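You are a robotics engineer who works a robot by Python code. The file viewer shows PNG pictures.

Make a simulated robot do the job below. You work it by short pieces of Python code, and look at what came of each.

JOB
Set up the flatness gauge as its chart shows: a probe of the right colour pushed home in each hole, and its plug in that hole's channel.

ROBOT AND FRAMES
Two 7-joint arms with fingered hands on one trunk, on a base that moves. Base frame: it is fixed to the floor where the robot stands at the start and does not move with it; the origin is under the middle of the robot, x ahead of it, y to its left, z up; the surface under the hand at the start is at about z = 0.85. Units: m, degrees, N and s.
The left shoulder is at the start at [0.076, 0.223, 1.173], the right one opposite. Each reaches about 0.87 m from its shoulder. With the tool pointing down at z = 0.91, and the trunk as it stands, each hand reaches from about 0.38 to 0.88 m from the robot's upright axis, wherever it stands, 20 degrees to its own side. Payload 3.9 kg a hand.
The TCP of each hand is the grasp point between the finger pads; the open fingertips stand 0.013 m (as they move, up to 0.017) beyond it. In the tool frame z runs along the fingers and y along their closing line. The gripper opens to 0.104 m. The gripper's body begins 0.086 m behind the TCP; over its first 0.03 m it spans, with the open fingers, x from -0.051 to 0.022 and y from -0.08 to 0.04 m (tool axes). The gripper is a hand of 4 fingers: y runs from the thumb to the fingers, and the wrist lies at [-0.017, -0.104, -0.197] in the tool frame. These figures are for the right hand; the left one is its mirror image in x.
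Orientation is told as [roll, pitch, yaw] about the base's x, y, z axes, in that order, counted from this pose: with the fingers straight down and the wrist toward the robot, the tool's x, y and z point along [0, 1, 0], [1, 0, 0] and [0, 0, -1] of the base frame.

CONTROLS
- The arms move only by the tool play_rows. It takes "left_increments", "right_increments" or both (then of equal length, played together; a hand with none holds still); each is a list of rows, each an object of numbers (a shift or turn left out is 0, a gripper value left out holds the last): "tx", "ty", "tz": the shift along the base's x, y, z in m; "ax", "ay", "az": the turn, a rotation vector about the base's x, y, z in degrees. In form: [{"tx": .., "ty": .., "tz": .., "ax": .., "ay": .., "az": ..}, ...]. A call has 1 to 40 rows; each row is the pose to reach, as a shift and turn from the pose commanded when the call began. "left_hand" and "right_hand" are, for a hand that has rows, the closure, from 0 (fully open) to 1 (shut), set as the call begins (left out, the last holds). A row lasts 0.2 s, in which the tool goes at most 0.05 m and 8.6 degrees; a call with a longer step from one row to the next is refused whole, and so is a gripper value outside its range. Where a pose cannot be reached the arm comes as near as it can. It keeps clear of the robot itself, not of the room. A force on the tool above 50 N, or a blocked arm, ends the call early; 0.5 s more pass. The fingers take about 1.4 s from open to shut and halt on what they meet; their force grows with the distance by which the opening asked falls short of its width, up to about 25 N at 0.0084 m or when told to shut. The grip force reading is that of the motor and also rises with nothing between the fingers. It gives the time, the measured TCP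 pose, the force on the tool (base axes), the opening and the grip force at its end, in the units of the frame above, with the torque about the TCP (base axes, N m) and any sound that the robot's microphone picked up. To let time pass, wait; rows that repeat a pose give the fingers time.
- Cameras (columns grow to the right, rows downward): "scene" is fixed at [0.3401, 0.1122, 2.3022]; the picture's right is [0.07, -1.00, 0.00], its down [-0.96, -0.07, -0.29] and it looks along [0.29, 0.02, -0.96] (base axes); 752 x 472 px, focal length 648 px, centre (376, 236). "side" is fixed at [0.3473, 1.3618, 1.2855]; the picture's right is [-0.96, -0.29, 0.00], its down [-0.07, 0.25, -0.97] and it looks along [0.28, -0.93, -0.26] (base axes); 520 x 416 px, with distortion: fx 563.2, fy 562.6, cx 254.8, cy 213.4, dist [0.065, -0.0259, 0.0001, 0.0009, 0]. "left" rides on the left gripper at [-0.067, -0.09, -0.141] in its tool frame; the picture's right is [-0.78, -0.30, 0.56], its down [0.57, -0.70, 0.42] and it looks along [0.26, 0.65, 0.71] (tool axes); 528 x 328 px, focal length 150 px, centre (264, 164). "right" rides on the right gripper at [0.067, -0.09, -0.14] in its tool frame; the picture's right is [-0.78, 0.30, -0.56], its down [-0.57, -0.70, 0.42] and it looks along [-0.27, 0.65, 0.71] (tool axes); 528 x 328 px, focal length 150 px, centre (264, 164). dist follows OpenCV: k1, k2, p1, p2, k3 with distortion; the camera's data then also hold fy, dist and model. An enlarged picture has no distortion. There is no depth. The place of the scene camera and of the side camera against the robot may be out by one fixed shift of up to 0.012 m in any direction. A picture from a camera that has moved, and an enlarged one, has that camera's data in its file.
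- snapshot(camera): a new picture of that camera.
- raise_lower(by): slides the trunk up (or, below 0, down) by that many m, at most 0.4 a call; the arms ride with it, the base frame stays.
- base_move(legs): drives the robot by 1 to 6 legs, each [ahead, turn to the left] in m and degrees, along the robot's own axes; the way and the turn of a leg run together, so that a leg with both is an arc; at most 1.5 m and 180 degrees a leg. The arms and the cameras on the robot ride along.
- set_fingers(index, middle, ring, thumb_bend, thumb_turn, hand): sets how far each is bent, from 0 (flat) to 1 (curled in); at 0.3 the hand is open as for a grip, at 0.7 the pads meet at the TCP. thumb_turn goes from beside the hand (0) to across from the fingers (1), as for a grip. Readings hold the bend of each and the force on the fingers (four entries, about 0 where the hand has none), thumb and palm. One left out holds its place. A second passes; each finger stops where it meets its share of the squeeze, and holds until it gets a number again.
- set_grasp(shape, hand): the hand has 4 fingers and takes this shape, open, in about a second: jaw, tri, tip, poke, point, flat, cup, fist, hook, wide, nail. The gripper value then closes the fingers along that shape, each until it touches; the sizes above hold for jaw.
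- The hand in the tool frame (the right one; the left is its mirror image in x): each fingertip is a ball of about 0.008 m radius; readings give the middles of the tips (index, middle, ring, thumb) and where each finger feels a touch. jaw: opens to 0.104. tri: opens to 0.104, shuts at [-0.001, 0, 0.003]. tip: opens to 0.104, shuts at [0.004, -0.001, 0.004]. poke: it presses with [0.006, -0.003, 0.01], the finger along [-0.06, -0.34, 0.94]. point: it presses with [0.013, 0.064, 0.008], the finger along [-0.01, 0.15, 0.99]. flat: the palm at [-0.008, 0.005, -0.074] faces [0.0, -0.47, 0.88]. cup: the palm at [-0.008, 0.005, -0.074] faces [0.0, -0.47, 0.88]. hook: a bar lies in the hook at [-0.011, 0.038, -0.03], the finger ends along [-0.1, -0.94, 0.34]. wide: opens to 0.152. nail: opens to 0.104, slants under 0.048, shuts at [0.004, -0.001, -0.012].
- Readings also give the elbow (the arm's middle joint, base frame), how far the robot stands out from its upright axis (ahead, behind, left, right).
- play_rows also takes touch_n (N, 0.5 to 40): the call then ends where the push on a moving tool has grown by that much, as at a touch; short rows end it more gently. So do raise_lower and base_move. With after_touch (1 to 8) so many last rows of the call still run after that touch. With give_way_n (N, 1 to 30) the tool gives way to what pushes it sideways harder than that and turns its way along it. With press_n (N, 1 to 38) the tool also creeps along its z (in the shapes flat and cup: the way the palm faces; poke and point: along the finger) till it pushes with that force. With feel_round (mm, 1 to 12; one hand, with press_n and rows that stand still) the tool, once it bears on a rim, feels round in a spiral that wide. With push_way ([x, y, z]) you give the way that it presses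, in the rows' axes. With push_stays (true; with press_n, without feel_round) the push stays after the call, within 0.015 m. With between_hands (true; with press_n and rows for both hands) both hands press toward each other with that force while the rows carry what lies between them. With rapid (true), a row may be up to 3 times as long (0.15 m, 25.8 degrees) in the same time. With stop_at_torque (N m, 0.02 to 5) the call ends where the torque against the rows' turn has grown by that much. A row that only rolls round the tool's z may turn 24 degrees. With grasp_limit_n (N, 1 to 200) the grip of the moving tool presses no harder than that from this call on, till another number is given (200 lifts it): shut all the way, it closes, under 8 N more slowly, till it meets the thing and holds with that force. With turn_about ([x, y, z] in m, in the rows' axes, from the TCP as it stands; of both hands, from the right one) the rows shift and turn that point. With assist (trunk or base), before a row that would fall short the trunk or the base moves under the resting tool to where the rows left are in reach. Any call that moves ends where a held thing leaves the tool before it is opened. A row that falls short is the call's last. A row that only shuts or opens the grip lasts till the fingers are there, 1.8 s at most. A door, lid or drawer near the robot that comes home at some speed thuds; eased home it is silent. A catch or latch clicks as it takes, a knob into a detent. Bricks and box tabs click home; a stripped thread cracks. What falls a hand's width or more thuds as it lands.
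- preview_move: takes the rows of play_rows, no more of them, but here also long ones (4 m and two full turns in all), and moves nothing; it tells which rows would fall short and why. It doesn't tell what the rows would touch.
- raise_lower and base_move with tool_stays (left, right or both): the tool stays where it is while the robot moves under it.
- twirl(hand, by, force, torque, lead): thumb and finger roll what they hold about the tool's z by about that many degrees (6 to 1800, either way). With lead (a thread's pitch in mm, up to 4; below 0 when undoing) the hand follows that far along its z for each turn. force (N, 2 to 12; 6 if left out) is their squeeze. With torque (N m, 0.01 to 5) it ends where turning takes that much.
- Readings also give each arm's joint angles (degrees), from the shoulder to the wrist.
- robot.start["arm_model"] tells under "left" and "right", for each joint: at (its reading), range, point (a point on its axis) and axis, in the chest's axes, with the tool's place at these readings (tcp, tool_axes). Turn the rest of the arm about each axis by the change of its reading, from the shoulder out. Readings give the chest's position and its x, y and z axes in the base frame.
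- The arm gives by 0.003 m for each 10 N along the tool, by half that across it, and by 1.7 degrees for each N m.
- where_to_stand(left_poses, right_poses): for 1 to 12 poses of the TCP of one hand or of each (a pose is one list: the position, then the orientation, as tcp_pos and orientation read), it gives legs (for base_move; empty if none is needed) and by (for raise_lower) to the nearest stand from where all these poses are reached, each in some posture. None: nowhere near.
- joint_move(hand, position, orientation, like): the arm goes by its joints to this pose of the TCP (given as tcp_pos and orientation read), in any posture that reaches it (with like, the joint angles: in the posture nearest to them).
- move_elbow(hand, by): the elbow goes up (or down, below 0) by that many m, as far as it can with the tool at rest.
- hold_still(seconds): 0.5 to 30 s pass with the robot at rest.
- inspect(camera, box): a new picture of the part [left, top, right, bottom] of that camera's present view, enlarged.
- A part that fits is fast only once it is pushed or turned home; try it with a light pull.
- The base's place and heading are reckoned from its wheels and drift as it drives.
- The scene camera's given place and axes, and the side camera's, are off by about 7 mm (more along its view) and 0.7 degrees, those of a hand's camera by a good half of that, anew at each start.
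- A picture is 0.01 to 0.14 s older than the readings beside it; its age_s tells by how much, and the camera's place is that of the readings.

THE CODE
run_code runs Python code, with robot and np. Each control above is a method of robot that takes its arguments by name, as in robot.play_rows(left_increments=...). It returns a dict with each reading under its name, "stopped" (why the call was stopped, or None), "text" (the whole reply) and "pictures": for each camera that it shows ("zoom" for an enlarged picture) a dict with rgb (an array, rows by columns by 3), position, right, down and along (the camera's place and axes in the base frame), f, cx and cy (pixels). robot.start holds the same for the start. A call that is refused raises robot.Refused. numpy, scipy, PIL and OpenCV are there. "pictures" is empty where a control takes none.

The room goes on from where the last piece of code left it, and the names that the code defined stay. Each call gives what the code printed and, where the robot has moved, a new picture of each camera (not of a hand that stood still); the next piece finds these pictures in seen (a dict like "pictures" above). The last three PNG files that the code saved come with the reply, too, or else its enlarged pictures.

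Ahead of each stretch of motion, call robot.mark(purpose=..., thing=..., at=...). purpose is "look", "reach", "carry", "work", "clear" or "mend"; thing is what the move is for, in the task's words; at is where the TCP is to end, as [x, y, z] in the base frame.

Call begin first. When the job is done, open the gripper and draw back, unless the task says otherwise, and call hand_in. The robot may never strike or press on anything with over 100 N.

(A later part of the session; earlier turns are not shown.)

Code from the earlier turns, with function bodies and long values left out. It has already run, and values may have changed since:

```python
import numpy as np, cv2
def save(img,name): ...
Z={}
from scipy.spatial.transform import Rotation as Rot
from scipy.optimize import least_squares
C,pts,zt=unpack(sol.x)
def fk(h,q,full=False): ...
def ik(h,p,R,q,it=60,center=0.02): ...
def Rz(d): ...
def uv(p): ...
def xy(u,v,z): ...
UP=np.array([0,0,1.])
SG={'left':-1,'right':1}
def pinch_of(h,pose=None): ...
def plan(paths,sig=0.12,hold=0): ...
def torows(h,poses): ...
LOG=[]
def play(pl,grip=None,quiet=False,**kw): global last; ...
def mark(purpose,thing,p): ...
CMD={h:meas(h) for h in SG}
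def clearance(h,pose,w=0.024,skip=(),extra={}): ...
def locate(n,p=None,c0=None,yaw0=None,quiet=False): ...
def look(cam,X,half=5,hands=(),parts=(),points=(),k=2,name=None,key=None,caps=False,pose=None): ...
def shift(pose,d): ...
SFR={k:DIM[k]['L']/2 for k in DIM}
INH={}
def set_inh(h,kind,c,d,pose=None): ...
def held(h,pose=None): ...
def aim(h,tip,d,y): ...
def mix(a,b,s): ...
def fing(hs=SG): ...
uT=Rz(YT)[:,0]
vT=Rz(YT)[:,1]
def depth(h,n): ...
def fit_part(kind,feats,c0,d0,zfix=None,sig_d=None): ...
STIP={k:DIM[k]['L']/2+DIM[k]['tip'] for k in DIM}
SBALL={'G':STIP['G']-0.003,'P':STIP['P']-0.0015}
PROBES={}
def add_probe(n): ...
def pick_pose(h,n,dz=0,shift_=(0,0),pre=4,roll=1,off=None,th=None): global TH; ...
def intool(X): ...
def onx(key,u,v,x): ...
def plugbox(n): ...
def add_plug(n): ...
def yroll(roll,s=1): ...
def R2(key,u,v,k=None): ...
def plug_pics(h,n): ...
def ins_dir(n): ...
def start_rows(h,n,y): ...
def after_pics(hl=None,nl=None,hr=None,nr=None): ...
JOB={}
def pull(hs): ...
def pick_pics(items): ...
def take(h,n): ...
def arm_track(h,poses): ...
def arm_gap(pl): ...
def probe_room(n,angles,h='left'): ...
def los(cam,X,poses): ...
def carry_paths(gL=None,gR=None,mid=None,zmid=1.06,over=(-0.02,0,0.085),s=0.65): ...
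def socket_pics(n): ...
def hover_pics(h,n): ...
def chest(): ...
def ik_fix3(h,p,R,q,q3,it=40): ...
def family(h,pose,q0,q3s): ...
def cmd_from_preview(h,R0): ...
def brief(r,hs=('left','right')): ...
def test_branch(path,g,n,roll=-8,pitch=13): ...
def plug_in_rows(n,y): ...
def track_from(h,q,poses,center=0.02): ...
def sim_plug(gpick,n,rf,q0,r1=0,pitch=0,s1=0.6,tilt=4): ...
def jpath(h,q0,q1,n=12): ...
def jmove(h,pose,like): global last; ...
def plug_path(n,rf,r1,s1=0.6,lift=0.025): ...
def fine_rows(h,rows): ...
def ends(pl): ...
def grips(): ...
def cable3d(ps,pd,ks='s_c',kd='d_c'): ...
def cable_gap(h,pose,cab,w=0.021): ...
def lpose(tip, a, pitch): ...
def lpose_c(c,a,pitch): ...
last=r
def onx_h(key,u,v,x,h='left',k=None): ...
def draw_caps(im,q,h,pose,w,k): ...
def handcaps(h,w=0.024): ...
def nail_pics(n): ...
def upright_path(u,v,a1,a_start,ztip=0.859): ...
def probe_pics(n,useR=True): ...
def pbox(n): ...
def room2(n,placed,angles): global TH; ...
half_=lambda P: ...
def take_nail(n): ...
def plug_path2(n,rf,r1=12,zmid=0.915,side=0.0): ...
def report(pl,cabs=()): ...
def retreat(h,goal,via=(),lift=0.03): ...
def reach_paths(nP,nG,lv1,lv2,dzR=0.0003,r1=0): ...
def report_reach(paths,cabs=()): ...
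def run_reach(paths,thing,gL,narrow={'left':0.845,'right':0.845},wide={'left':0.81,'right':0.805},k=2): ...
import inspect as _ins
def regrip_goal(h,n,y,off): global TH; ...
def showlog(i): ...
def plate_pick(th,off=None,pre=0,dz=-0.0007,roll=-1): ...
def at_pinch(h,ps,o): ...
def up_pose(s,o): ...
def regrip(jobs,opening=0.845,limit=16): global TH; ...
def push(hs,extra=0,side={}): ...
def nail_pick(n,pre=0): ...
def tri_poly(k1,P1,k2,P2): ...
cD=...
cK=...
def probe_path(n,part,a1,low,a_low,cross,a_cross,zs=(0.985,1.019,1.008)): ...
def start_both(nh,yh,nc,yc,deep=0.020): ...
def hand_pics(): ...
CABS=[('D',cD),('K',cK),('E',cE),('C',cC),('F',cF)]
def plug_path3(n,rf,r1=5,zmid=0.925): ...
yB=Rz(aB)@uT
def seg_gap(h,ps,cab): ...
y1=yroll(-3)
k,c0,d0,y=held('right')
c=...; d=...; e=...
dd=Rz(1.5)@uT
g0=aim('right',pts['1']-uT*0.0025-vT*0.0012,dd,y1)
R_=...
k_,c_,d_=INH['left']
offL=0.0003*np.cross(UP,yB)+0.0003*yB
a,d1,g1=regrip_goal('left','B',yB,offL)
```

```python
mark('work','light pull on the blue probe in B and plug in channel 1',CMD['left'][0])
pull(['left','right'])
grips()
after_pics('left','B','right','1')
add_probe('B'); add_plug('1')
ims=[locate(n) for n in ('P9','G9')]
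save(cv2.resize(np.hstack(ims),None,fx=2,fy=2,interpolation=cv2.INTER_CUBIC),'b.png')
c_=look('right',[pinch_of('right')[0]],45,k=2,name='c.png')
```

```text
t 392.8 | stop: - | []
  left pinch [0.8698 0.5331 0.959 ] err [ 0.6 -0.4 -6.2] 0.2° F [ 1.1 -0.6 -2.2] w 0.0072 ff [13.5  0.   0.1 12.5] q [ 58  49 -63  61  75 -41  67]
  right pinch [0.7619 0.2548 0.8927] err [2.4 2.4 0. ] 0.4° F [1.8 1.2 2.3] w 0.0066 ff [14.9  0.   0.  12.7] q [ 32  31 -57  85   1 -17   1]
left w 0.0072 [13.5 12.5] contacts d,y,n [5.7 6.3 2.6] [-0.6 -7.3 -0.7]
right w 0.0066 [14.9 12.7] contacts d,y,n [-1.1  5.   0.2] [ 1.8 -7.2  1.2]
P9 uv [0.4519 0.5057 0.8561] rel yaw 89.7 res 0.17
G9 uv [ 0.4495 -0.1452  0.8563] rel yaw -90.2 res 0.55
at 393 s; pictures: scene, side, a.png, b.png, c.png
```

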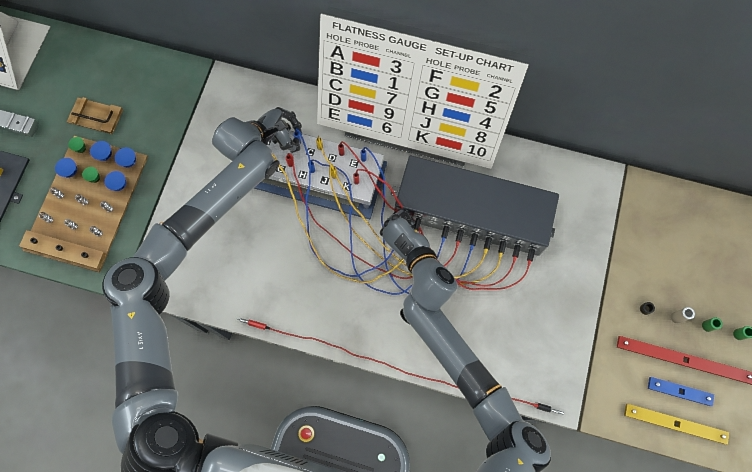

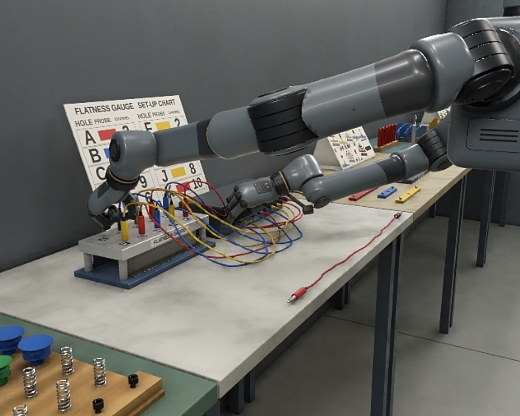

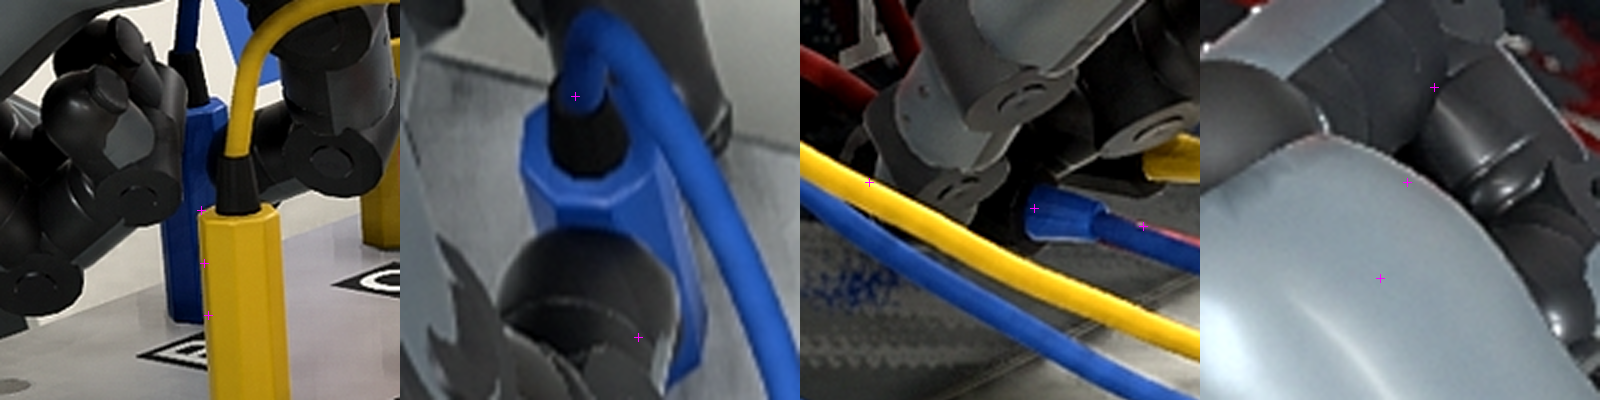

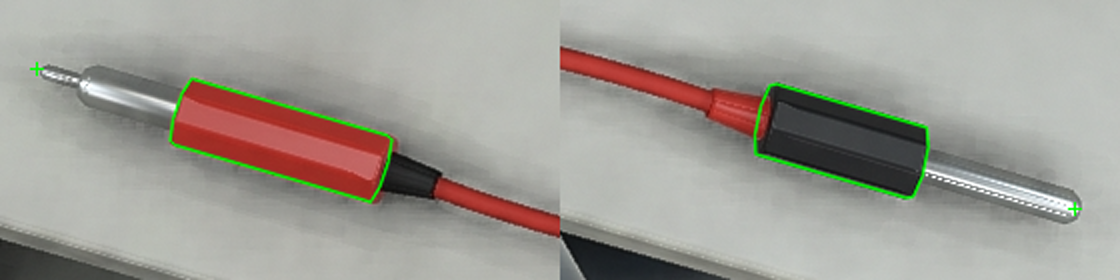

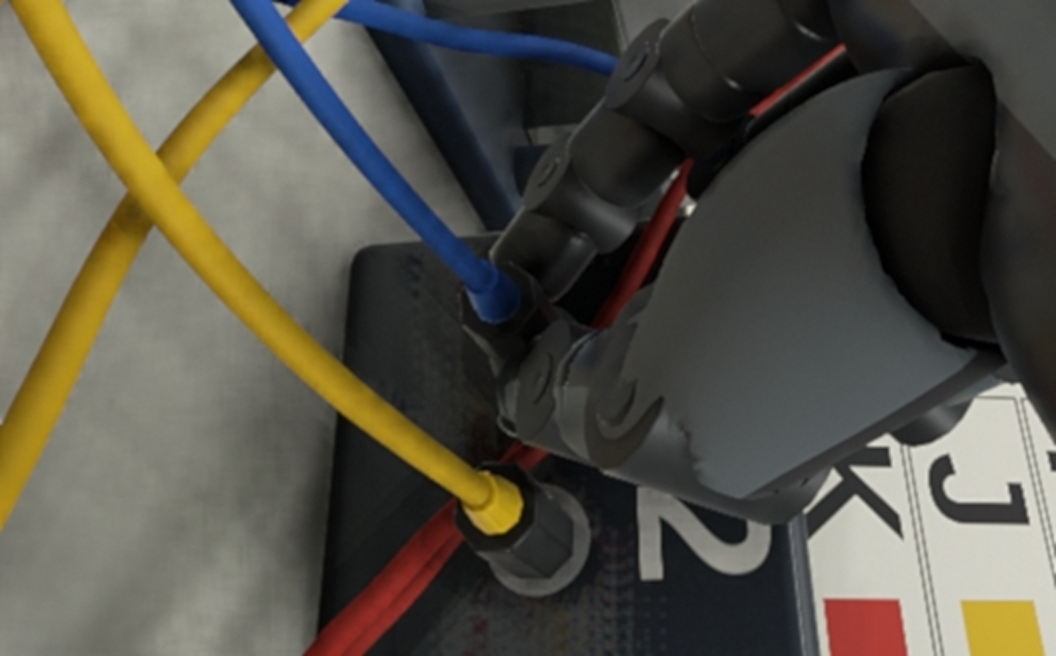

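```python
gL,gR,paths=reach_paths('P9','G9',(0.76,0.585,1.075),(0.53,0.52,0.955))
a_=paths['right'][0]
paths['right'][1]=shift(a_[:2],xy(-0.032,0,0.014))+(0.08,)
m_=paths['right'][2]
paths['right'].insert(2,at_pinch('right',mix(CMD['right'],gR,0.12),xy(0.69,0.215,0.93))+(0.15,34))
pl=report_reach(paths,CABS)
for ps in pl['left'][::2]: print(np.round(uv(pinch_of('left',ps)[0]),3),end=' ')
print()
for ps in pl['right'][::2]: print(np.round(uv(pinch_of('right',ps)[0]),3),end=' ')
print(np.round(track_from('left',last['left_joint angles'],fine_rows('left',pl['left']),0.0)[::8]).astype(int))
print([(j['range']) for j in robot.start['arm_model']['left']['joints']] if 'joints' in robot.start['arm_model']['left'] else robot.start['arm_model']['left'])
```

```text
left 25 rows; least clearance {'plate': (14, 'mr', 2), 'prG': (8, 'tip_ip', 3), 'prF': (18, 'mr', 0), 'prB': (0, 'ttip', 0), 'table': (3, 'tip_ip', 23)}
right 25 rows; least clearance {'box': (8, 'itip', 1), 'pl2': (-1, 'ttip', 0), 'rl2': (2, 'ttip', 0), 'pl1': (0, 'itip', 0), 'rl1': (3, 'itip', 0), 'table': (10, 'idip', 24)}
axis gap between arms min 0.303 at row 1 {'left': 'err 0.0142 margin 0', 'right': 'err 0.0000 margin 20'}
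[[ 32  31 -57  85   1 -17   1   0]
 [ 30  33 -56  89   0 -20   2   0]
 [ 13  36 -47 110 -15 -38   8   0]
 [ -5  36 -38 120 -31 -52  18   0]
 [-22  35 -29 124 -45 -61  30   0]
 [-33  32 -20 122 -51 -67  42   0]
 [-33  31 -21 117 -53 -66  47   0]] [-33  31 -21 117 -53 -66  47   0]
left min q6 -115.0 [  11   46  -79  115  -33 -115   77    0]
left D (235, 'tip_ip'); left K (218, 'tip_ip'); left E (216, 'tip_ip'); left C (174, 'tip_ip'); left F (246, 'cam'); right D (-3, 'ttip'); right K (-5, 'tip_ip'); right E (13, 'idip'); right C (28, 'idx'); right F (10, 'tip_ip'); every row is in reach
[0.869 0.534 0.965] [0.869 0.534 0.963] [0.867 0.545 0.979] [0.861 0.564 1.013] [0.812 0.577 1.055] [0.748 0.578 1.078] [0.681 0.558 1.045] [0.613 0.536 1.009] [0.546 0.515 0.972] [0.489 0.504 0.924] [0.452 0.498 0.88 ] [0.451 0.498 0.863] [0.451 0.498 0.858] 
[0.76  0.252 0.893] [0.76  0.252 0.893] [0.739 0.252 0.903] [0.704 0.228 0.921] [0.671 0.179 0.931] [0.64  0.122 0.933] [0.609 0.065 0.934] [0.568 0.008 0.924] [ 0.524 -0.048  0.911] [ 0.48  -0.104  0.898] [ 0.45  -0.141  0.88 ] [ 0.449 -0.142  0.864] [ 0.449 -0.142  0.859] [[  58   50  -62   62   75  -42   67    0]
 [  58   51  -62   63   76  -42   66    0]
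 [  59   66  -62   83   71  -51   73    0]
 [  56   83  -68  119   45  -70   88    0]
 [  49   74  -85  137   15 -100   97    0]
 [  44   53 -107  128   -3 -115  102   90]
 [  11   46  -79  116  -33 -115   77    0]]
{'at': [17.31, 62.72, 16.5, 129.98, 64.23, -102.82, 32.77], 'range': [[-66.0, 170.0], [-23.0, 147.0], [-147.0, 147.0], [2.0, 144.0], [-164.0, 164.0], [-115.0, 115.0], [-172.0, 172.0]], 'point': [[0.0698, 0.1534, 0.0001], [0.0759, 0.2227, 0.001], [0.094, 0.299, -0.0361], [0.1617, 0.4784, -0.1074], [0.2397, 0.4419, -0.0341], [0.3871, 0.3713, 0.1413], [0.4202, 0.3713, 0.0974]], 'axis': [[0.0001, -0.9553, -0.2956], [0.9547, -0.0879, 0.2844], [-0.2085, -0.8794, 0.428], [0.4748, -0.4736, -0.7418], [-0.5213, 0.5278, -0.6706], [-0.4322, -0.8408, -0.3258], [-0.6019, 0.0, 0.7986]], 'slides': [False, False, False, False, False, False, False], 'tcp': [0.4915, 0.3545, -0.0552], 'tool_axes': [[0.0, 1.0, 0.0], [1.0, 0.0, 0.0001], [0.0001, 0.0, -1.0]]}
at 393 s; pictures: scene, side
```

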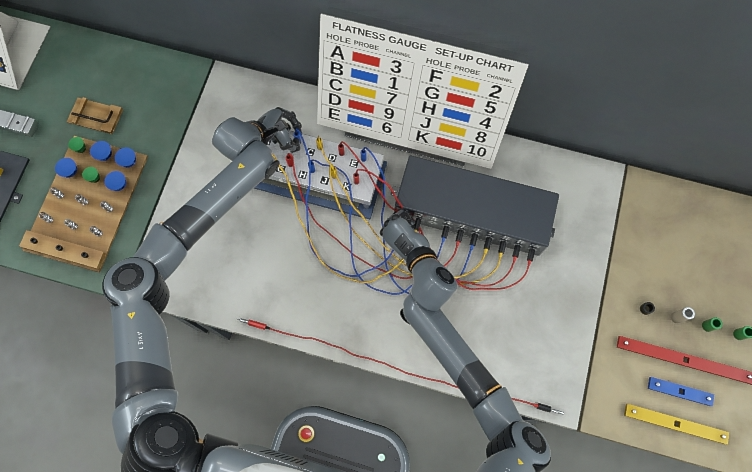

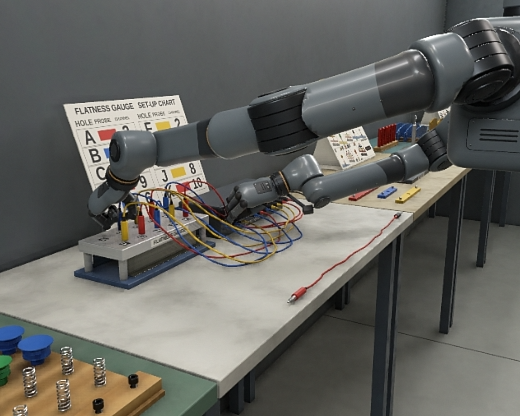

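```python
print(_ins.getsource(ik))
c_,Rb=chest()
def scan(g,q0,label):
    out=[]
    q=np.radians(q0)
    for q3 in range(-110,11,15):
        qq=q.copy(); qq[2]=np.radians(q3)
        def f(x):
            y=np.r_[x[:2],np.radians(q3),x[2:]]; p,R=fk_('left',y); return np.r_[(p-Rb.T@(g[0]-c_))*5,Rot.from_matrix(R@(Rb.T@g[1]).T).as_rotvec()]
        s=least_squares(f,np.r_[qq[:2],qq[3:]]); 
        if np.linalg.norm(s.fun)<1e-3: out.append(np.round(np.degrees(np.r_[s.x[:2],np.radians(q3),s.x[2:]])).astype(int).tolist())
    print(label); [print('  ',o) for o in out]
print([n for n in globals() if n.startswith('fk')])
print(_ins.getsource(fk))
```

```text
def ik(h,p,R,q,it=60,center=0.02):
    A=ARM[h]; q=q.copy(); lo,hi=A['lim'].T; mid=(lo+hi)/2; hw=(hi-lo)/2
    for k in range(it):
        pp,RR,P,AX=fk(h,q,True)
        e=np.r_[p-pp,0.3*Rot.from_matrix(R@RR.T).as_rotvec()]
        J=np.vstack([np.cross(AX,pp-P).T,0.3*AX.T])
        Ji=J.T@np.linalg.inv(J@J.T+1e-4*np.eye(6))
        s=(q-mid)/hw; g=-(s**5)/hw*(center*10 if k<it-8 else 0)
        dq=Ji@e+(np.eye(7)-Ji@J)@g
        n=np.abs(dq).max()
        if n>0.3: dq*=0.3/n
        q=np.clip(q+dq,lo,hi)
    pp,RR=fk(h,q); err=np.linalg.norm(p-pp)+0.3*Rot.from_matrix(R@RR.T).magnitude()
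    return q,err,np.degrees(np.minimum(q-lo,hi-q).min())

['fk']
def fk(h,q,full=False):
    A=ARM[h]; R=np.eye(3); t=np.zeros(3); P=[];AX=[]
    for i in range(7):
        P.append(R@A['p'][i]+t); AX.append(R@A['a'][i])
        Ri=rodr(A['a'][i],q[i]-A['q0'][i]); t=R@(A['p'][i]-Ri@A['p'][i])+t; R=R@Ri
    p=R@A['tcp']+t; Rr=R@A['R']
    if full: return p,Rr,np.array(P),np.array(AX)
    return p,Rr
at 393 s; pictures: none, as the robot has not moved
```

```python
fk_=fk
scan(gL,[11,46,-79,115,-33,-115,77],'nominal')
scan(shift(gL,UP*0.03),[11,46,-79,115,-33,-115,77],'3 cm up')
scan(pick_pose('left','P9',pre=0,dz=-0.0007,roll=-1,th=38),[11,46,-79,115,-33,-115,77],'th38')
for i in (95,105,124): print(i,LOG[i][1]['left_joint angles'],LOG[i][1]['chest position'])
pv=robot.preview_move(left_increments=torows('left',pl['left']),right_increments=torows('right',pl['right'])); print(pv['text']); print([k for k in pv if k!='pictures'])
```

```text
nominal
   [42, 49, -110, 121, -3, -124, 104]
   [27, 49, -95, 118, -18, -121, 90]
   [12, 46, -80, 116, -33, -115, 77]
   [-3, 39, -65, 113, -47, -106, 66]
   [-17, 27, -50, 111, -62, -93, 55]
   [-33, 6, -35, 108, -80, -72, 48]
   [-53, -30, -20, 108, -116, -37, 54]
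3 cm up
   [45, 51, -110, 127, -1, -126, 103]
   [29, 52, -95, 124, -17, -124, 88]
   [14, 48, -80, 121, -32, -119, 75]
   [-2, 41, -65, 118, -46, -110, 63]
   [-17, 28, -50, 116, -61, -95, 51]
   [-35, 4, -35, 114, -81, -71, 43]
th38
   [43, 53, -110, 125, -3, -118, 108]
   [28, 54, -95, 123, -16, -116, 95]
   [12, 50, -80, 120, -28, -111, 83]
   [-2, 43, -65, 118, -41, -104, 71]
   [-17, 30, -50, 115, -55, -91, 59]
   [-33, 8, -35, 113, -73, -70, 48]
   [-60, -39, -20, 112, -117, -24, 53]
95 [-0.7, 54.5, -44.4, 104.1, -30.0, -78.9, 64.5] [0.1519, 0.2455, 1.27]
105 [11.1, 46.9, -63.4, 107.7, -30.5, -97.8, 67.4] [0.1502, 0.2446, 1.2712]
124 [4.9, 58.9, -67.7, 117.7, -30.7, -101.1, 76.6] [0.152, 0.2452, 1.2696]
every row is in reach
left fingertips at the last pose, as now bent (base frame): [[0.562, 0.384, 0.858], [0.536, 0.366, 0.899], [0.53, 0.375, 0.916], [0.537, 0.389, 0.86]]
right fingertips at the last pose, as now bent (base frame): [[0.417, -0.239, 0.859], [0.409, -0.202, 0.912], [0.399, -0.207, 0.929], [0.395, -0.236, 0.863]]
['stopped', 'text', 'every row is in reach', 'left fingertips at the last pose, as now bent (base frame)', 'right fingertips at the last pose, as now bent (base frame)']
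at 393 s; pictures: scene, side
```

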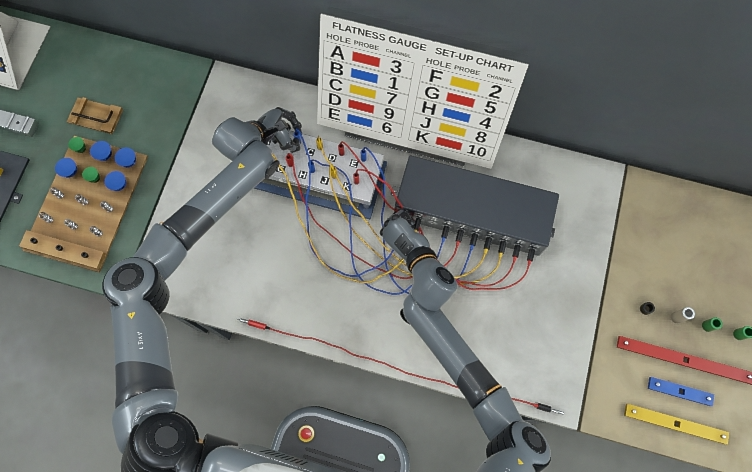

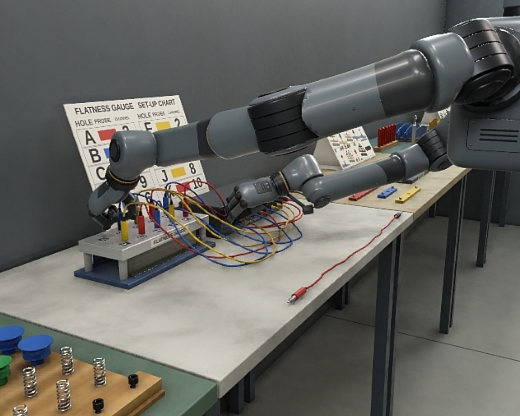

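```python
o=retreat('left',gL)[1]
def lv(s,u,v,z): return at_pinch('left',mix(CMD['left'],gL,s),xy(u,v,z))
paths['left']=retreat('left',gL,via=[shift(o[:2],(o[0]-CMD['left'][0])*0.7+UP*0.01)+(0.13,),lv(0.15,0.76,0.605,1.05)+(0.2,42),lv(0.4,0.63,0.575,0.965)+(0.2,42),lv(0.75,0.52,0.53,0.90)+(0.2,42)],lift=0.022)
pl=report_reach(paths,CABS)
for cen in (0.0,0.004):
    print(np.round(track_from('left',last['left_joint angles'],fine_rows('left',pl['left']),cen)[::6]).astype(int))
for ps in pl['left'][::2]: print(np.round(uv(pinch_of('left',ps)[0]),3),end=' ')
```

```text
left 25 rows; least clearance {'plate': (14, 'mr', 2), 'prG': (8, 'tip_ip', 3), 'prF': (18, 'mr', 0), 'prB': (0, 'ttip', 0), 'table': (3, 'tip_ip', 23)}
right 25 rows; least clearance {'box': (8, 'itip', 1), 'pl2': (-1, 'ttip', 0), 'rl2': (2, 'ttip', 0), 'pl1': (0, 'itip', 0), 'rl1': (3, 'itip', 0), 'table': (10, 'idip', 24)}
axis gap between arms min 0.303 at row 1 {'left': 'err 0.0000 margin 7', 'right': 'err 0.0000 margin 20'}
[[ 32  31 -57  85   1 -17   1   0]
 [ 30  33 -56  89   0 -20   2   0]
 [ 13  36 -47 110 -15 -38   8   0]
 [ -5  36 -38 120 -31 -52  18   0]
 [-22  35 -29 124 -45 -61  30   0]
 [-33  32 -20 122 -51 -67  42   0]
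 [-33  31 -21 117 -53 -66  47   0]] [-33  31 -21 117 -53 -66  47   0]
left min q6 -115.0 [  10   45  -78  115  -35 -114   76    0]
left D (235, 'tip_ip'); left K (218, 'tip_ip'); left E (216, 'tip_ip'); left C (174, 'tip_ip'); left F (240, 'cam'); right D (-3, 'ttip'); right K (-5, 'tip_ip'); right E (13, 'idip'); right C (28, 'idx'); right F (10, 'tip_ip'); every row is in reach
[[  58   50  -62   62   75  -42   67    0]
 [  58   50  -62   62   76  -42   67    0]
 [  58   56  -60   67   78  -45   65    0]
 [  54   75  -60   93   70  -49   75    0]
 [  45   87  -64  117   47  -53   92    0]
 [  37   84  -73  131   19  -73  102    0]
 [  35   66  -89  130   -4 -104   99    0]
 [  14   48  -80  119  -31 -115   77   17]
 [  10   45  -78  115  -35 -114   76    0]]
[[  58   50  -62   62   75  -42   67    0]
 [  57   50  -61   62   75  -42   66    0]
 [  58   55  -59   67   77  -46   65    0]
 [  52   74  -58   93   69  -50   75    0]
 [  42   86  -61  117   47  -54   91    0]
 [  34   83  -69  130   18  -73  100    0]
 [  29   65  -83  130   -7 -104   95    0]
 [  10   47  -77  118  -34 -115   74    1]
 [  -1   40  -67  113  -45 -108   67    0]]
[0.869 0.534 0.965] [0.869 0.534 0.963] [0.867 0.546 0.979] [0.86  0.565 1.013] [0.805 0.589 1.038] [0.737 0.599 1.034] [0.673 0.585 0.993] [0.609 0.566 0.953] [0.548 0.541 0.917] [0.495 0.518 0.893] [0.455 0.5   0.878] [0.451 0.498 0.863] [0.451 0.498 0.858]
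at 393 s; pictures: scene, side
```

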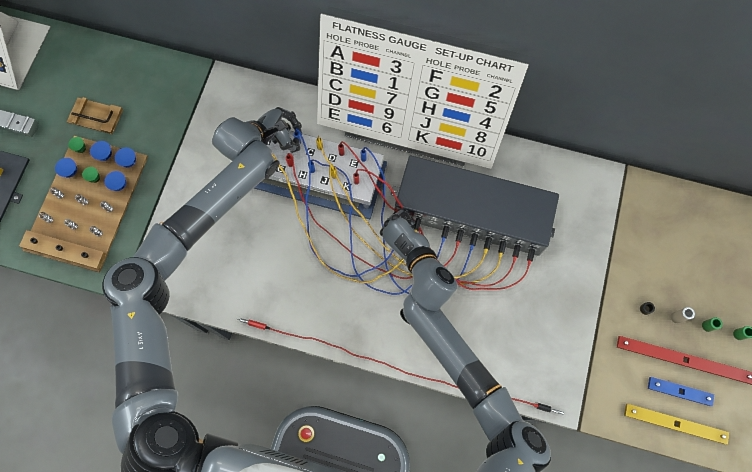

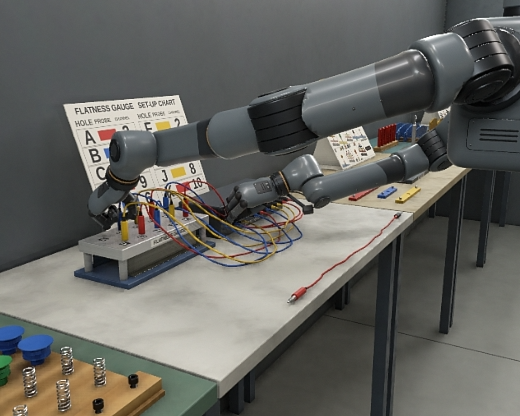

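```python
gL=pick_pose('left','P9',pre=0,dz=-0.0007,roll=-1,shift_=(-0.001,0),th=39)
paths['left']=retreat('left',gL,via=[shift(o[:2],(o[0]-CMD['left'][0])*0.7+UP*0.01)+(0.13,),lv(0.15,0.76,0.605,1.05)+(0.2,42),lv(0.4,0.63,0.575,0.965)+(0.2,42),lv(0.75,0.52,0.53,0.90)+(0.2,42)],lift=0.024)
full={h:list(paths[h]) for h in SG}
pl=report_reach(paths,CABS)
print(np.round(track_from('left',last['left_joint angles'],fine_rows('left',pl['left']),0.0)[-14::2]).astype(int))
paths={h:full[h][:-2]+[shift({'left':gL,'right':gR}[h],UP*0.016)+(0.07,)] for h in SG}
run_reach(paths,'red probe for hole A and its plug',gL)
pick_pics([('left','P9'),('right','G9')]); fing()
```

```text
left 25 rows; least clearance {'plate': (14, 'mr', 2), 'prG': (8, 'tip_ip', 3), 'prF': (18, 'mr', 0), 'prB': (0, 'ttip', 0), 'table': (4, 'tip_ip', 23)}
right 25 rows; least clearance {'box': (8, 'itip', 1), 'pl2': (-1, 'ttip', 0), 'rl2': (2, 'ttip', 0), 'pl1': (0, 'itip', 0), 'rl1': (3, 'itip', 0), 'table': (10, 'idip', 24)}
axis gap between arms min 0.303 at row 1 {'left': 'err 0.0000 margin 9', 'right': 'err 0.0000 margin 20'}
[[ 32  31 -57  85   1 -17   1   0]
 [ 30  33 -56  89   0 -20   2   0]
 [ 13  36 -47 110 -15 -38   8   0]
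 [ -5  36 -38 120 -31 -52  18   0]
 [-22  35 -29 124 -45 -61  30   0]
 [-33  32 -20 122 -51 -67  42   0]
 [-33  31 -21 117 -53 -66  47   0]] [-33  31 -21 117 -53 -66  47   0]
left min q6 -115.0 [  20   52  -88  121  -22 -115   88    0]
left D (235, 'tip_ip'); left K (218, 'tip_ip'); left E (216, 'tip_ip'); left C (174, 'tip_ip'); left F (248, 'cam'); right D (-3, 'ttip'); right K (-5, 'tip_ip'); right E (13, 'idip'); right C (28, 'idx'); right F (10, 'tip_ip'); every row is in reach
[[  32   69  -87  132   -3  -99  100    0]
 [  32   63  -91  131   -8 -108   98    0]
 [  32   58  -95  128  -12 -115   96    3]
 [  26   54  -92  125  -18 -115   91   19]
 [  21   53  -89  123  -22 -115   88    7]
 [  20   52  -88  122  -22 -115   88    1]
 [  20   52  -88  121  -22 -115   88    0]]
t 399.8 | stop: - | []
  left pinch [0.4506 0.4972 0.8751] err [-0.3 -0.6  0.7] 0.4° F [-1.   0.1  0.3] w 0.0199 ff [0.1 0.  0.  0. ] q [  15   52  -82  124  -26 -114   82]
  right pinch [ 0.4502 -0.1415  0.876 ] err [0.7 0.7 0.7] 0.3° F [0.2 1.2 0.4] w 0.0205 ff [0.1 0.1 0.1 0. ] q [-33  33 -20 121 -51 -68  44]
left [[-0.0088, 0.0172, -0.0122], [0.0002, -0.0191, -0.0131]] touch None [0.1, 0.0, 0.0, 0.1, 0.0, 0.1] [0.72, 0.93, 0.95, 0.5, 1.0]
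right [[0.0086, 0.0171, 0.0036], [0.0004, -0.0189, 0.003]] touch None [0.1, 0.1, 0.1, 0.0, 0.0, 0.1] [0.63, 0.93, 0.95, 0.63, 1.0]
at 400 s; pictures: scene, right, left, side, a.png
```

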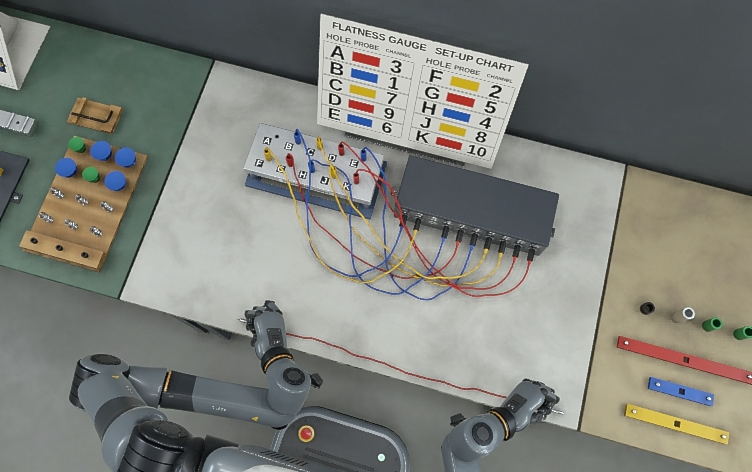

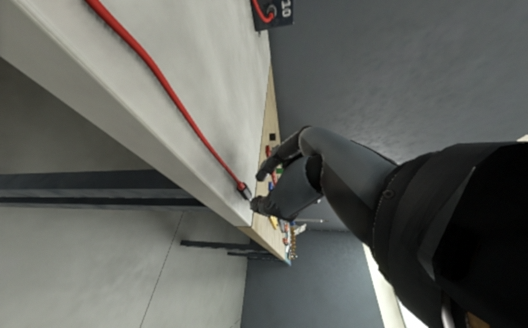

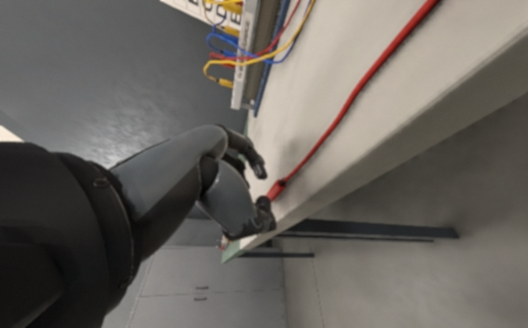

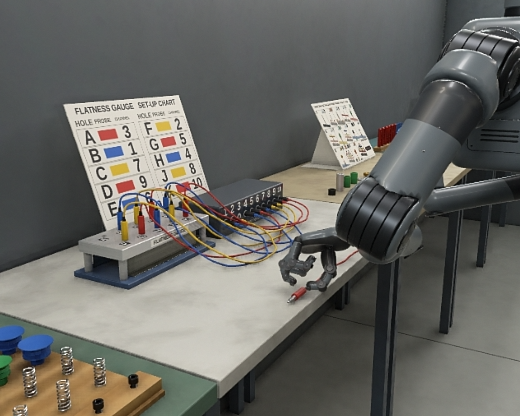

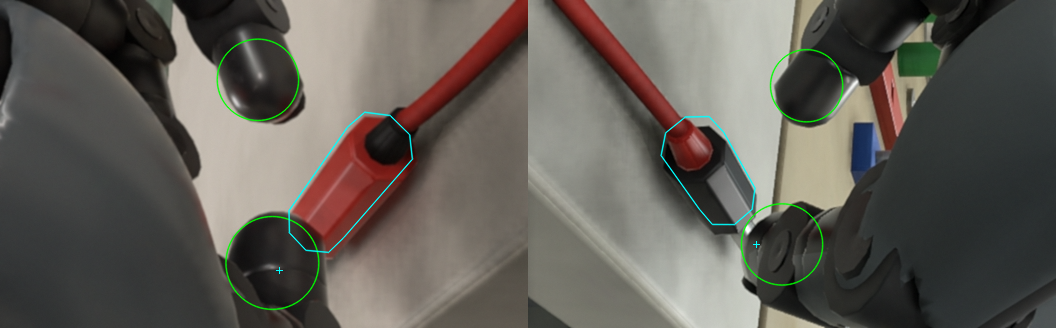

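```python
gR2=shift(gR,-uT*0.001)
pl={'left':[shift(gL,UP*z) for z in (0.010,0.005,0.002,0,0)],'right':[shift(gR2,UP*z) for z in (0.010,0.005,0.002,0,0)]}
play(pl)
pick_pics([('left','P9'),('right','G9')]); fing()
```

```text
t 401.3 | stop: - | []
  left pinch [0.4505 0.4966 0.86  ] err [-0.4 -1.1  1.7] 0.2° F [-0.1 -0.   4. ] w 0.02 ff [0.  0.  0.  4.1] q [   9   49  -77  120  -31 -111   79]
  right pinch [ 0.4487 -0.1422  0.861 ] err [ 0.3 -0.1  1.7] 0.3° F [-0.1  1.4  1.4] w 0.0205 ff [0.  0.  0.1 1.1] q [-33  32 -21 118 -52 -66  46]
left [[-0.0088, 0.0172, -0.0122], [0.0008, -0.0185, -0.0138]] touch [None, None, None, [-0.0029, -0.0208, -0.0048]] [0.0, 0.0, 0.0, 0.1, 4.1, 0.0] [0.72, 0.93, 0.95, 0.5, 1.0]
right [[0.0086, 0.0171, 0.0036], [0.0004, -0.0189, 0.003]] touch [None, None, None, [0.0028, -0.0233, 0.0125]] [0.0, 0.0, 0.1, 0.0, 1.1, 0.0] [0.63, 0.93, 0.95, 0.63, 1.0]
at 401 s; pictures: scene, right, left, side, a.png
```

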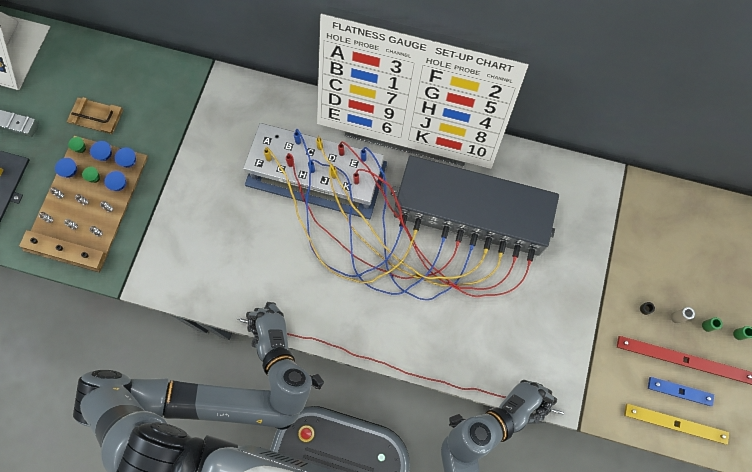

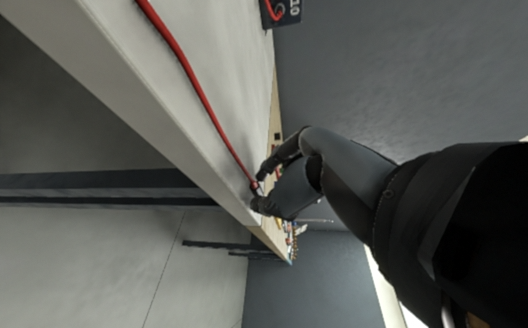

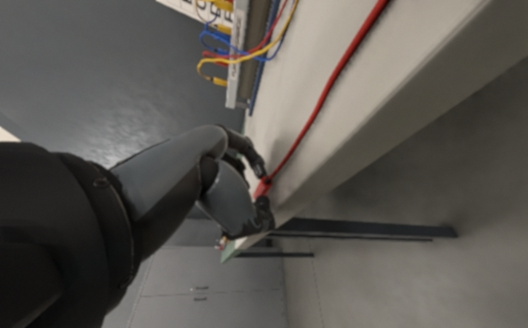

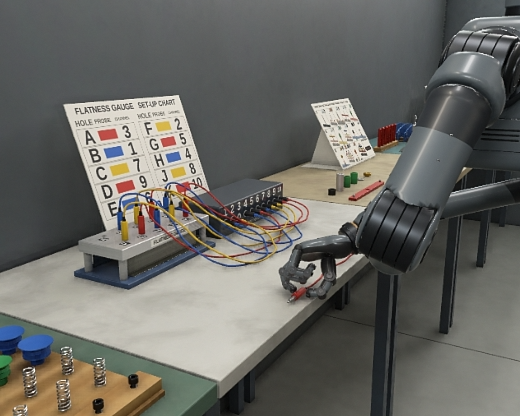

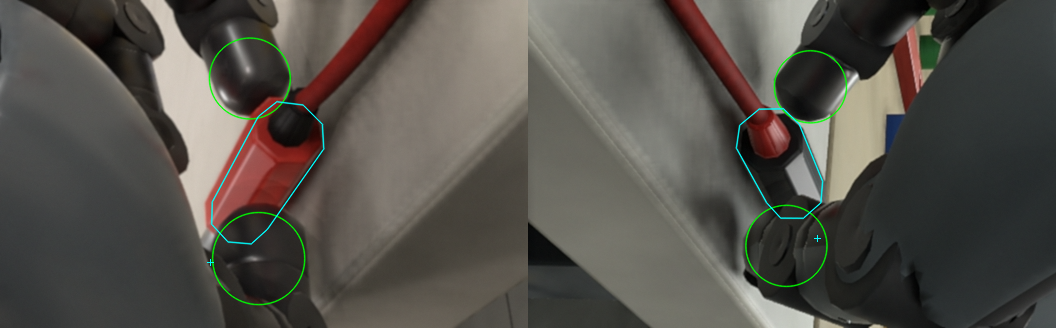

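```python
play({h:[CMD[h]]*4 for h in SG},{h:1.0 for h in SG},grasp_limit_n=9)
take_nail('P9'); take('right','G9'); grips()
X=xy(0.735,0.2,0.90)
P_=[pts[n] for n in '123']+list(cK)+list(cD)
a=look('side',[X],9,points=P_,k=2,name='a.png',key='d_q'); b=look('scene',[X],7,points=P_,k=1,name='b.png',key='s_q'); Z['s_q']['k']=1
aA=12; yA=Rz(aA)@uT; y3=yroll(-10)
gL,pL=probe_path('A','P9',aA,(0.59,0.52),18,(0.785,0.58),20)
gR,pR=plug_path2('3',-10,r1=12,zmid=0.925)
pl=plan({'left':pL,'right':pR})
report(pl,CABS)
for cam in ('side','scene'): print(cam,los(cam,pts['3']-uT*0.01,{'left':gL,'right':gR}),los(cam,pts['A']+UP*0.012,{'left':gL,'right':gR}))
print(np.round(track_from('left',last['left_joint angles'],fine_rows('left',pl['left']),0.0)[::6]).astype(int))
print(clearance('left',aim('left',pts['A']-UP*0.018,-UP,yA),0.009,extra=PROBES))
```

```text
t 403.2 | stop: - | []
  left pinch [0.4507 0.4967 0.8596] err [-0.1 -1.   1.3] 0.1° F [ 0.5 -0.4  3.3] w 0.0089 ff [9.7 0.  0.  6.5] q [   9   49  -77  120  -31 -111   79]
  right pinch [ 0.4487 -0.1426  0.8605] err [ 0.2 -0.4  1.2] 0.4° F [-0.3  0.2 -0.4] w 0.0085 ff [7.1 0.  0.  7. ] q [-33  32 -21 118 -52 -66  46]
left in hand: c [ 8.2 -0.   1.2] d(deg y,n) [ 0.  -5.9]
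right in hand: c [ 3.   1.2 -3. ] d(deg y,n) [3.5 0.1]
left w 0.0089 [9.7 6.5] contacts d,y,n [2.8 6.3 4.3] [-0.3 -9.8  0.9]
right w 0.0085 [7.1 7. ] contacts d,y,n [-0.6  7.5 -1.3] [ 0.  -5.9 -0.9]
left 36 rows; least clearance {'table': (4, 'tip_ip', 0), 'tip-table': (7, '', 0), 'tip-plate': (8, '', 35), 'prF': (16, 'tip_ip', 35)}
right 36 rows; least clearance {'table': (11, 'idip', 0), 'tip-table': (7, '', 0), 'rl4': (3, 'ttip', 34), 'rl2': (9, 'itip', 34), 'tip-box': (8, '', 34)}
axis gap between arms min 0.365 at row 0 {'left': 'err 0.0000 margin 10', 'right': 'err 0.0000 margin 17'}
max distance between cable ends 0.595
right wrist [ 23  43 -53  92   4  -3   2   0] [ 23  43 -53  92   4  -3   2   0] max q5 step 2
[[0.451, 0.554, 0.857], [0.466, 0.555, 0.866], [0.492, 0.553, 0.872], [0.521, 0.545, 0.877], [0.553, 0.533, 0.881], [0.588, 0.521, 0.887], [0.637, 0.535, 0.939], [0.693, 0.554, 0.99], [0.763, 0.574, 1.012], [0.829, 0.583, 1.013], [0.868, 0.585, 0.984], [0.869, 0.585, 0.944]]
[[0.45, -0.188, 0.857], [0.451, -0.187, 0.878], [0.481, -0.155, 0.893], [0.518, -0.113, 0.9], [0.555, -0.069, 0.908], [0.592, -0.023, 0.915], [0.627, 0.023, 0.922], [0.66, 0.07, 0.919], [0.692, 0.118, 0.916], [0.722, 0.166, 0.913], [0.748, 0.188, 0.901], [0.766, 0.188, 0.891]]
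dist [0.59, 0.6, 0.57, 0.54, 0.52, 0.49, 0.48, 0.49, 0.49, 0.48, 0.47, 0.45]
left D (286, 'itip'); left K (274, 'itip'); left E (254, 'palm'); left C (196, 'itip'); left F (257, 'palm'); right D (12, 'itip'); right K (7, 'itip'); right E (73, 'idip'); right C (41, 'idip'); right F (14, 'itip'); 
side {'left': (33, 'fore'), 'right': (23, 'itip')} {'left': (21, 'mr'), 'right': (854, 'upper')}
scene {'left': (398, 'tip_ip'), 'right': (11, 'mr')} {'left': (7, 'ttip'), 'right': (371, 'idx')}
[[   9   49  -77  119  -31 -111   79    0]
 [   8   52  -72  125  -27 -107   81    0]
 [   3   61  -57  134  -12  -93   88    0]
 [  -4   67  -42  137    2  -74   96    0]
 [ -13   70  -28  134   12  -54  103    0]
 [ -17   66  -21  128   19  -36  106    0]
 [ -10   70  -19  125   31  -33  107    0]
 [   3   77  -20  120   46  -35  103    0]
 [  20   73  -27  108   58  -39   93    0]
 [  35   65  -33   89   70  -42   76    0]
 [  46   55  -36   68   80  -44   55    0]
 [  45   51  -36   62   82  -41   50    0]]
{'plate': (10, 'mr'), 'prF': (7, 'thumb')}
at 403 s; pictures: scene, right, left, side, a.png, b.png
```

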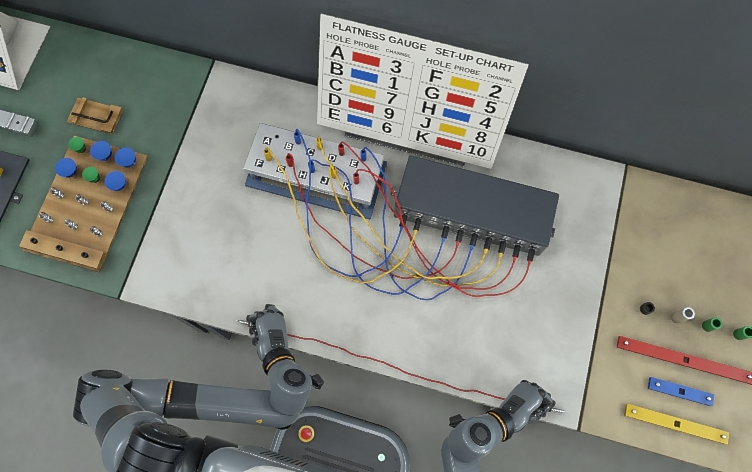

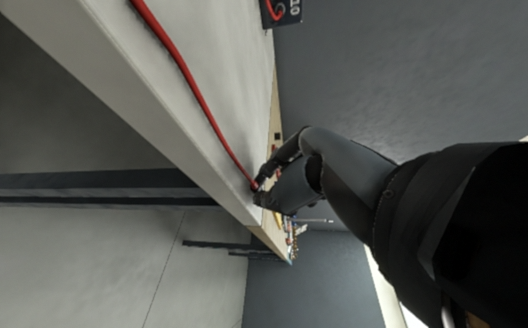

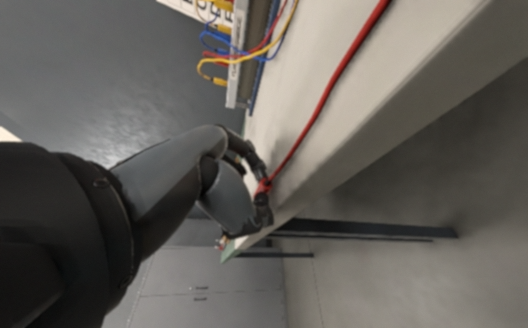

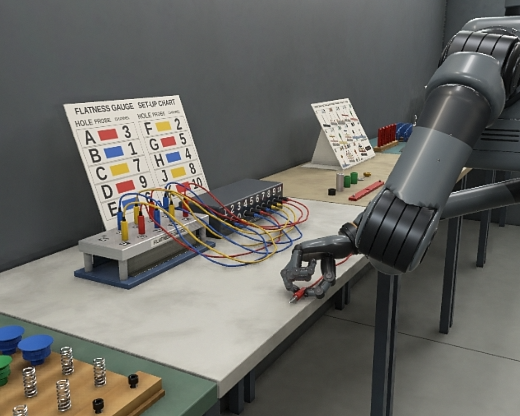

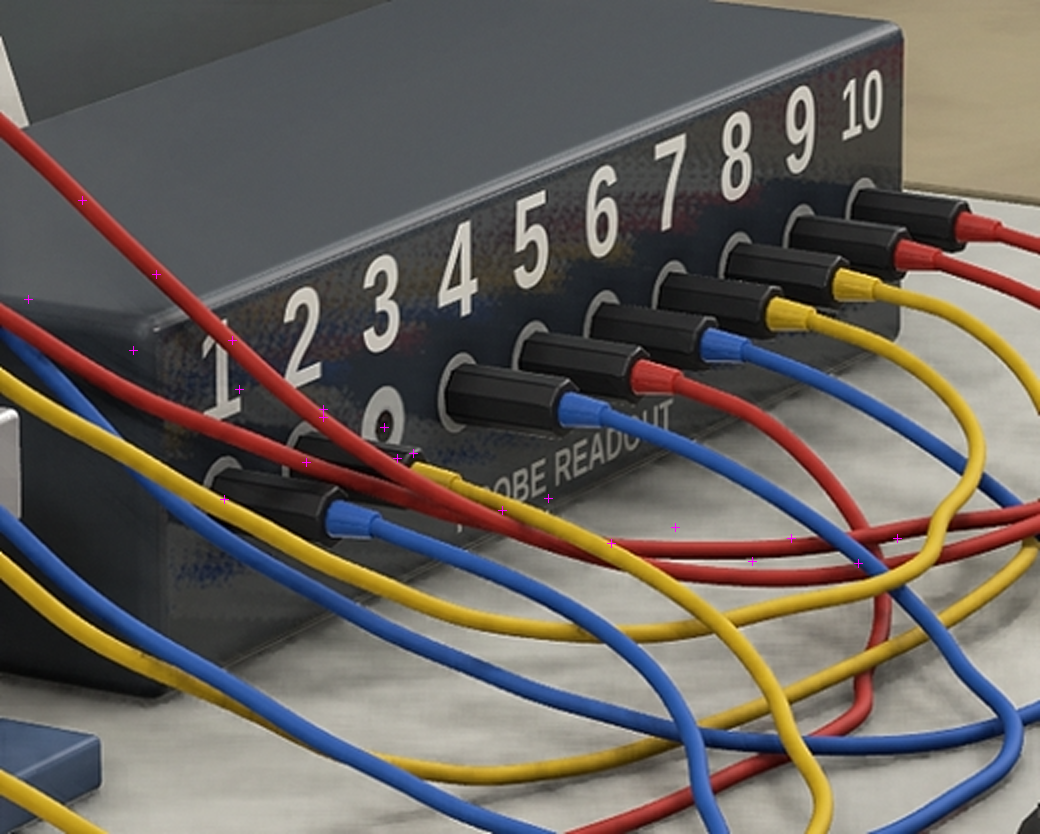

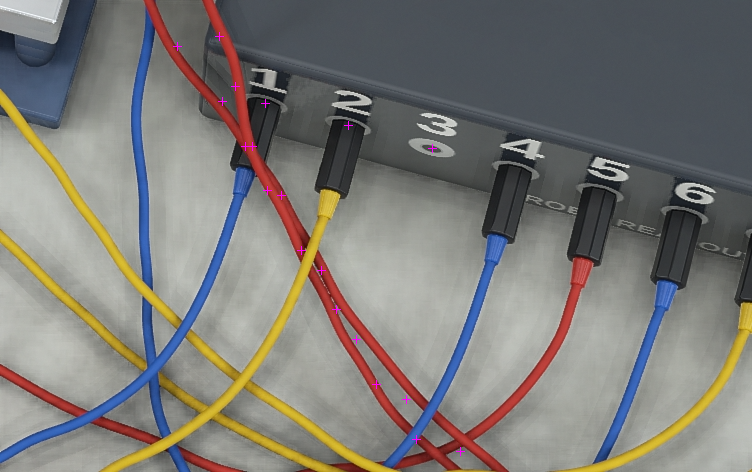

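```python
gL,pL=probe_path('A','P9',aA,(0.59,0.495),18,(0.785,0.58),20)
pl=plan({'left':pL,'right':pR})
report(pl,CABS)
pv=robot.preview_move(left_increments=torows('left',pl['left']),right_increments=torows('right',pl['right']))['text']; print(pv[:100])
if pv.startswith('every row'):
    mark('carry','red probe to hole A and its plug to channel 3',gL[0])
    play(pl); grips(); socket_pics('3')
```

```text
left 36 rows; least clearance {'table': (4, 'tip_ip', 0), 'tip-table': (8, '', 0), 'tip-plate': (8, '', 35), 'prF': (16, 'tip_ip', 35)}
right 36 rows; least clearance {'table': (11, 'idip', 0), 'tip-table': (7, '', 0), 'rl4': (3, 'ttip', 34), 'rl2': (9, 'itip', 34), 'tip-box': (8, '', 34)}
axis gap between arms min 0.365 at row 0 {'left': 'err 0.0000 margin 10', 'right': 'err 0.0000 margin 17'}
max distance between cable ends 0.593
right wrist [ 23  43 -53  92   4  -3   2   0] [ 23  43 -53  92   4  -3   2   0] max q5 step 2
[[0.451, 0.554, 0.857], [0.466, 0.552, 0.866], [0.493, 0.544, 0.872], [0.522, 0.53, 0.877], [0.554, 0.513, 0.881], [0.589, 0.496, 0.888], [0.639, 0.518, 0.941], [0.694, 0.544, 0.99], [0.762, 0.571, 1.012], [0.827, 0.583, 1.013], [0.868, 0.585, 0.985], [0.869, 0.585, 0.944]]
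[[0.45, -0.188, 0.857], [0.451, -0.187, 0.878], [0.481, -0.155, 0.893], [0.518, -0.113, 0.9], [0.556, -0.068, 0.908], [0.592, -0.023, 0.915], [0.627, 0.023, 0.922], [0.66, 0.07, 0.919], [0.692, 0.118, 0.916], [0.722, 0.166, 0.913], [0.748, 0.188, 0.901], [0.766, 0.188, 0.891]]
dist [0.59, 0.59, 0.56, 0.53, 0.5, 0.47, 0.47, 0.48, 0.49, 0.48, 0.47, 0.45]
left D (270, 'itip'); left K (258, 'itip'); left E (242, 'itip'); left C (180, 'itip'); left F (254, 'ttip'); right D (12, 'itip'); right K (7, 'itip'); right E (73, 'idip'); right C (41, 'idip'); right F (14, 'itip'); 
every row is in reach
left fingertips at the last pose, as now bent (base frame): [[0.988, 0.381, 0.
t 410.7 | stop: - | []
  left pinch [0.8678 0.5881 0.9953] err [-0.7  1.   0.8] 0.3° F [-0.  -0.7 -0.3] w 0.0069 ff [3.4 0.1 0.1 3.5] q [ 42  46 -28  62  75 -44  48]
  right pinch [0.7248 0.187  0.8905] err [ 0.6  0.7 -1.9] 0.2° F [-0.7 -0.1 -0.3] w 0.0082 ff [7.5 0.  0.1 7.4] q [ 23  43 -53  92   4  -3   1]
left w 0.0069 [3.4 3.5] contacts d,y,n [5.5 3.8 3.9] [ 3.3 -8.5  4.8]
right w 0.0082 [7.5 7.4] contacts d,y,n [-0.5  7.2 -0.3] [-0.1 -5.2 -0.8]
at 411 s; pictures: scene, right, left, side, a.png, b.png, c.png
```

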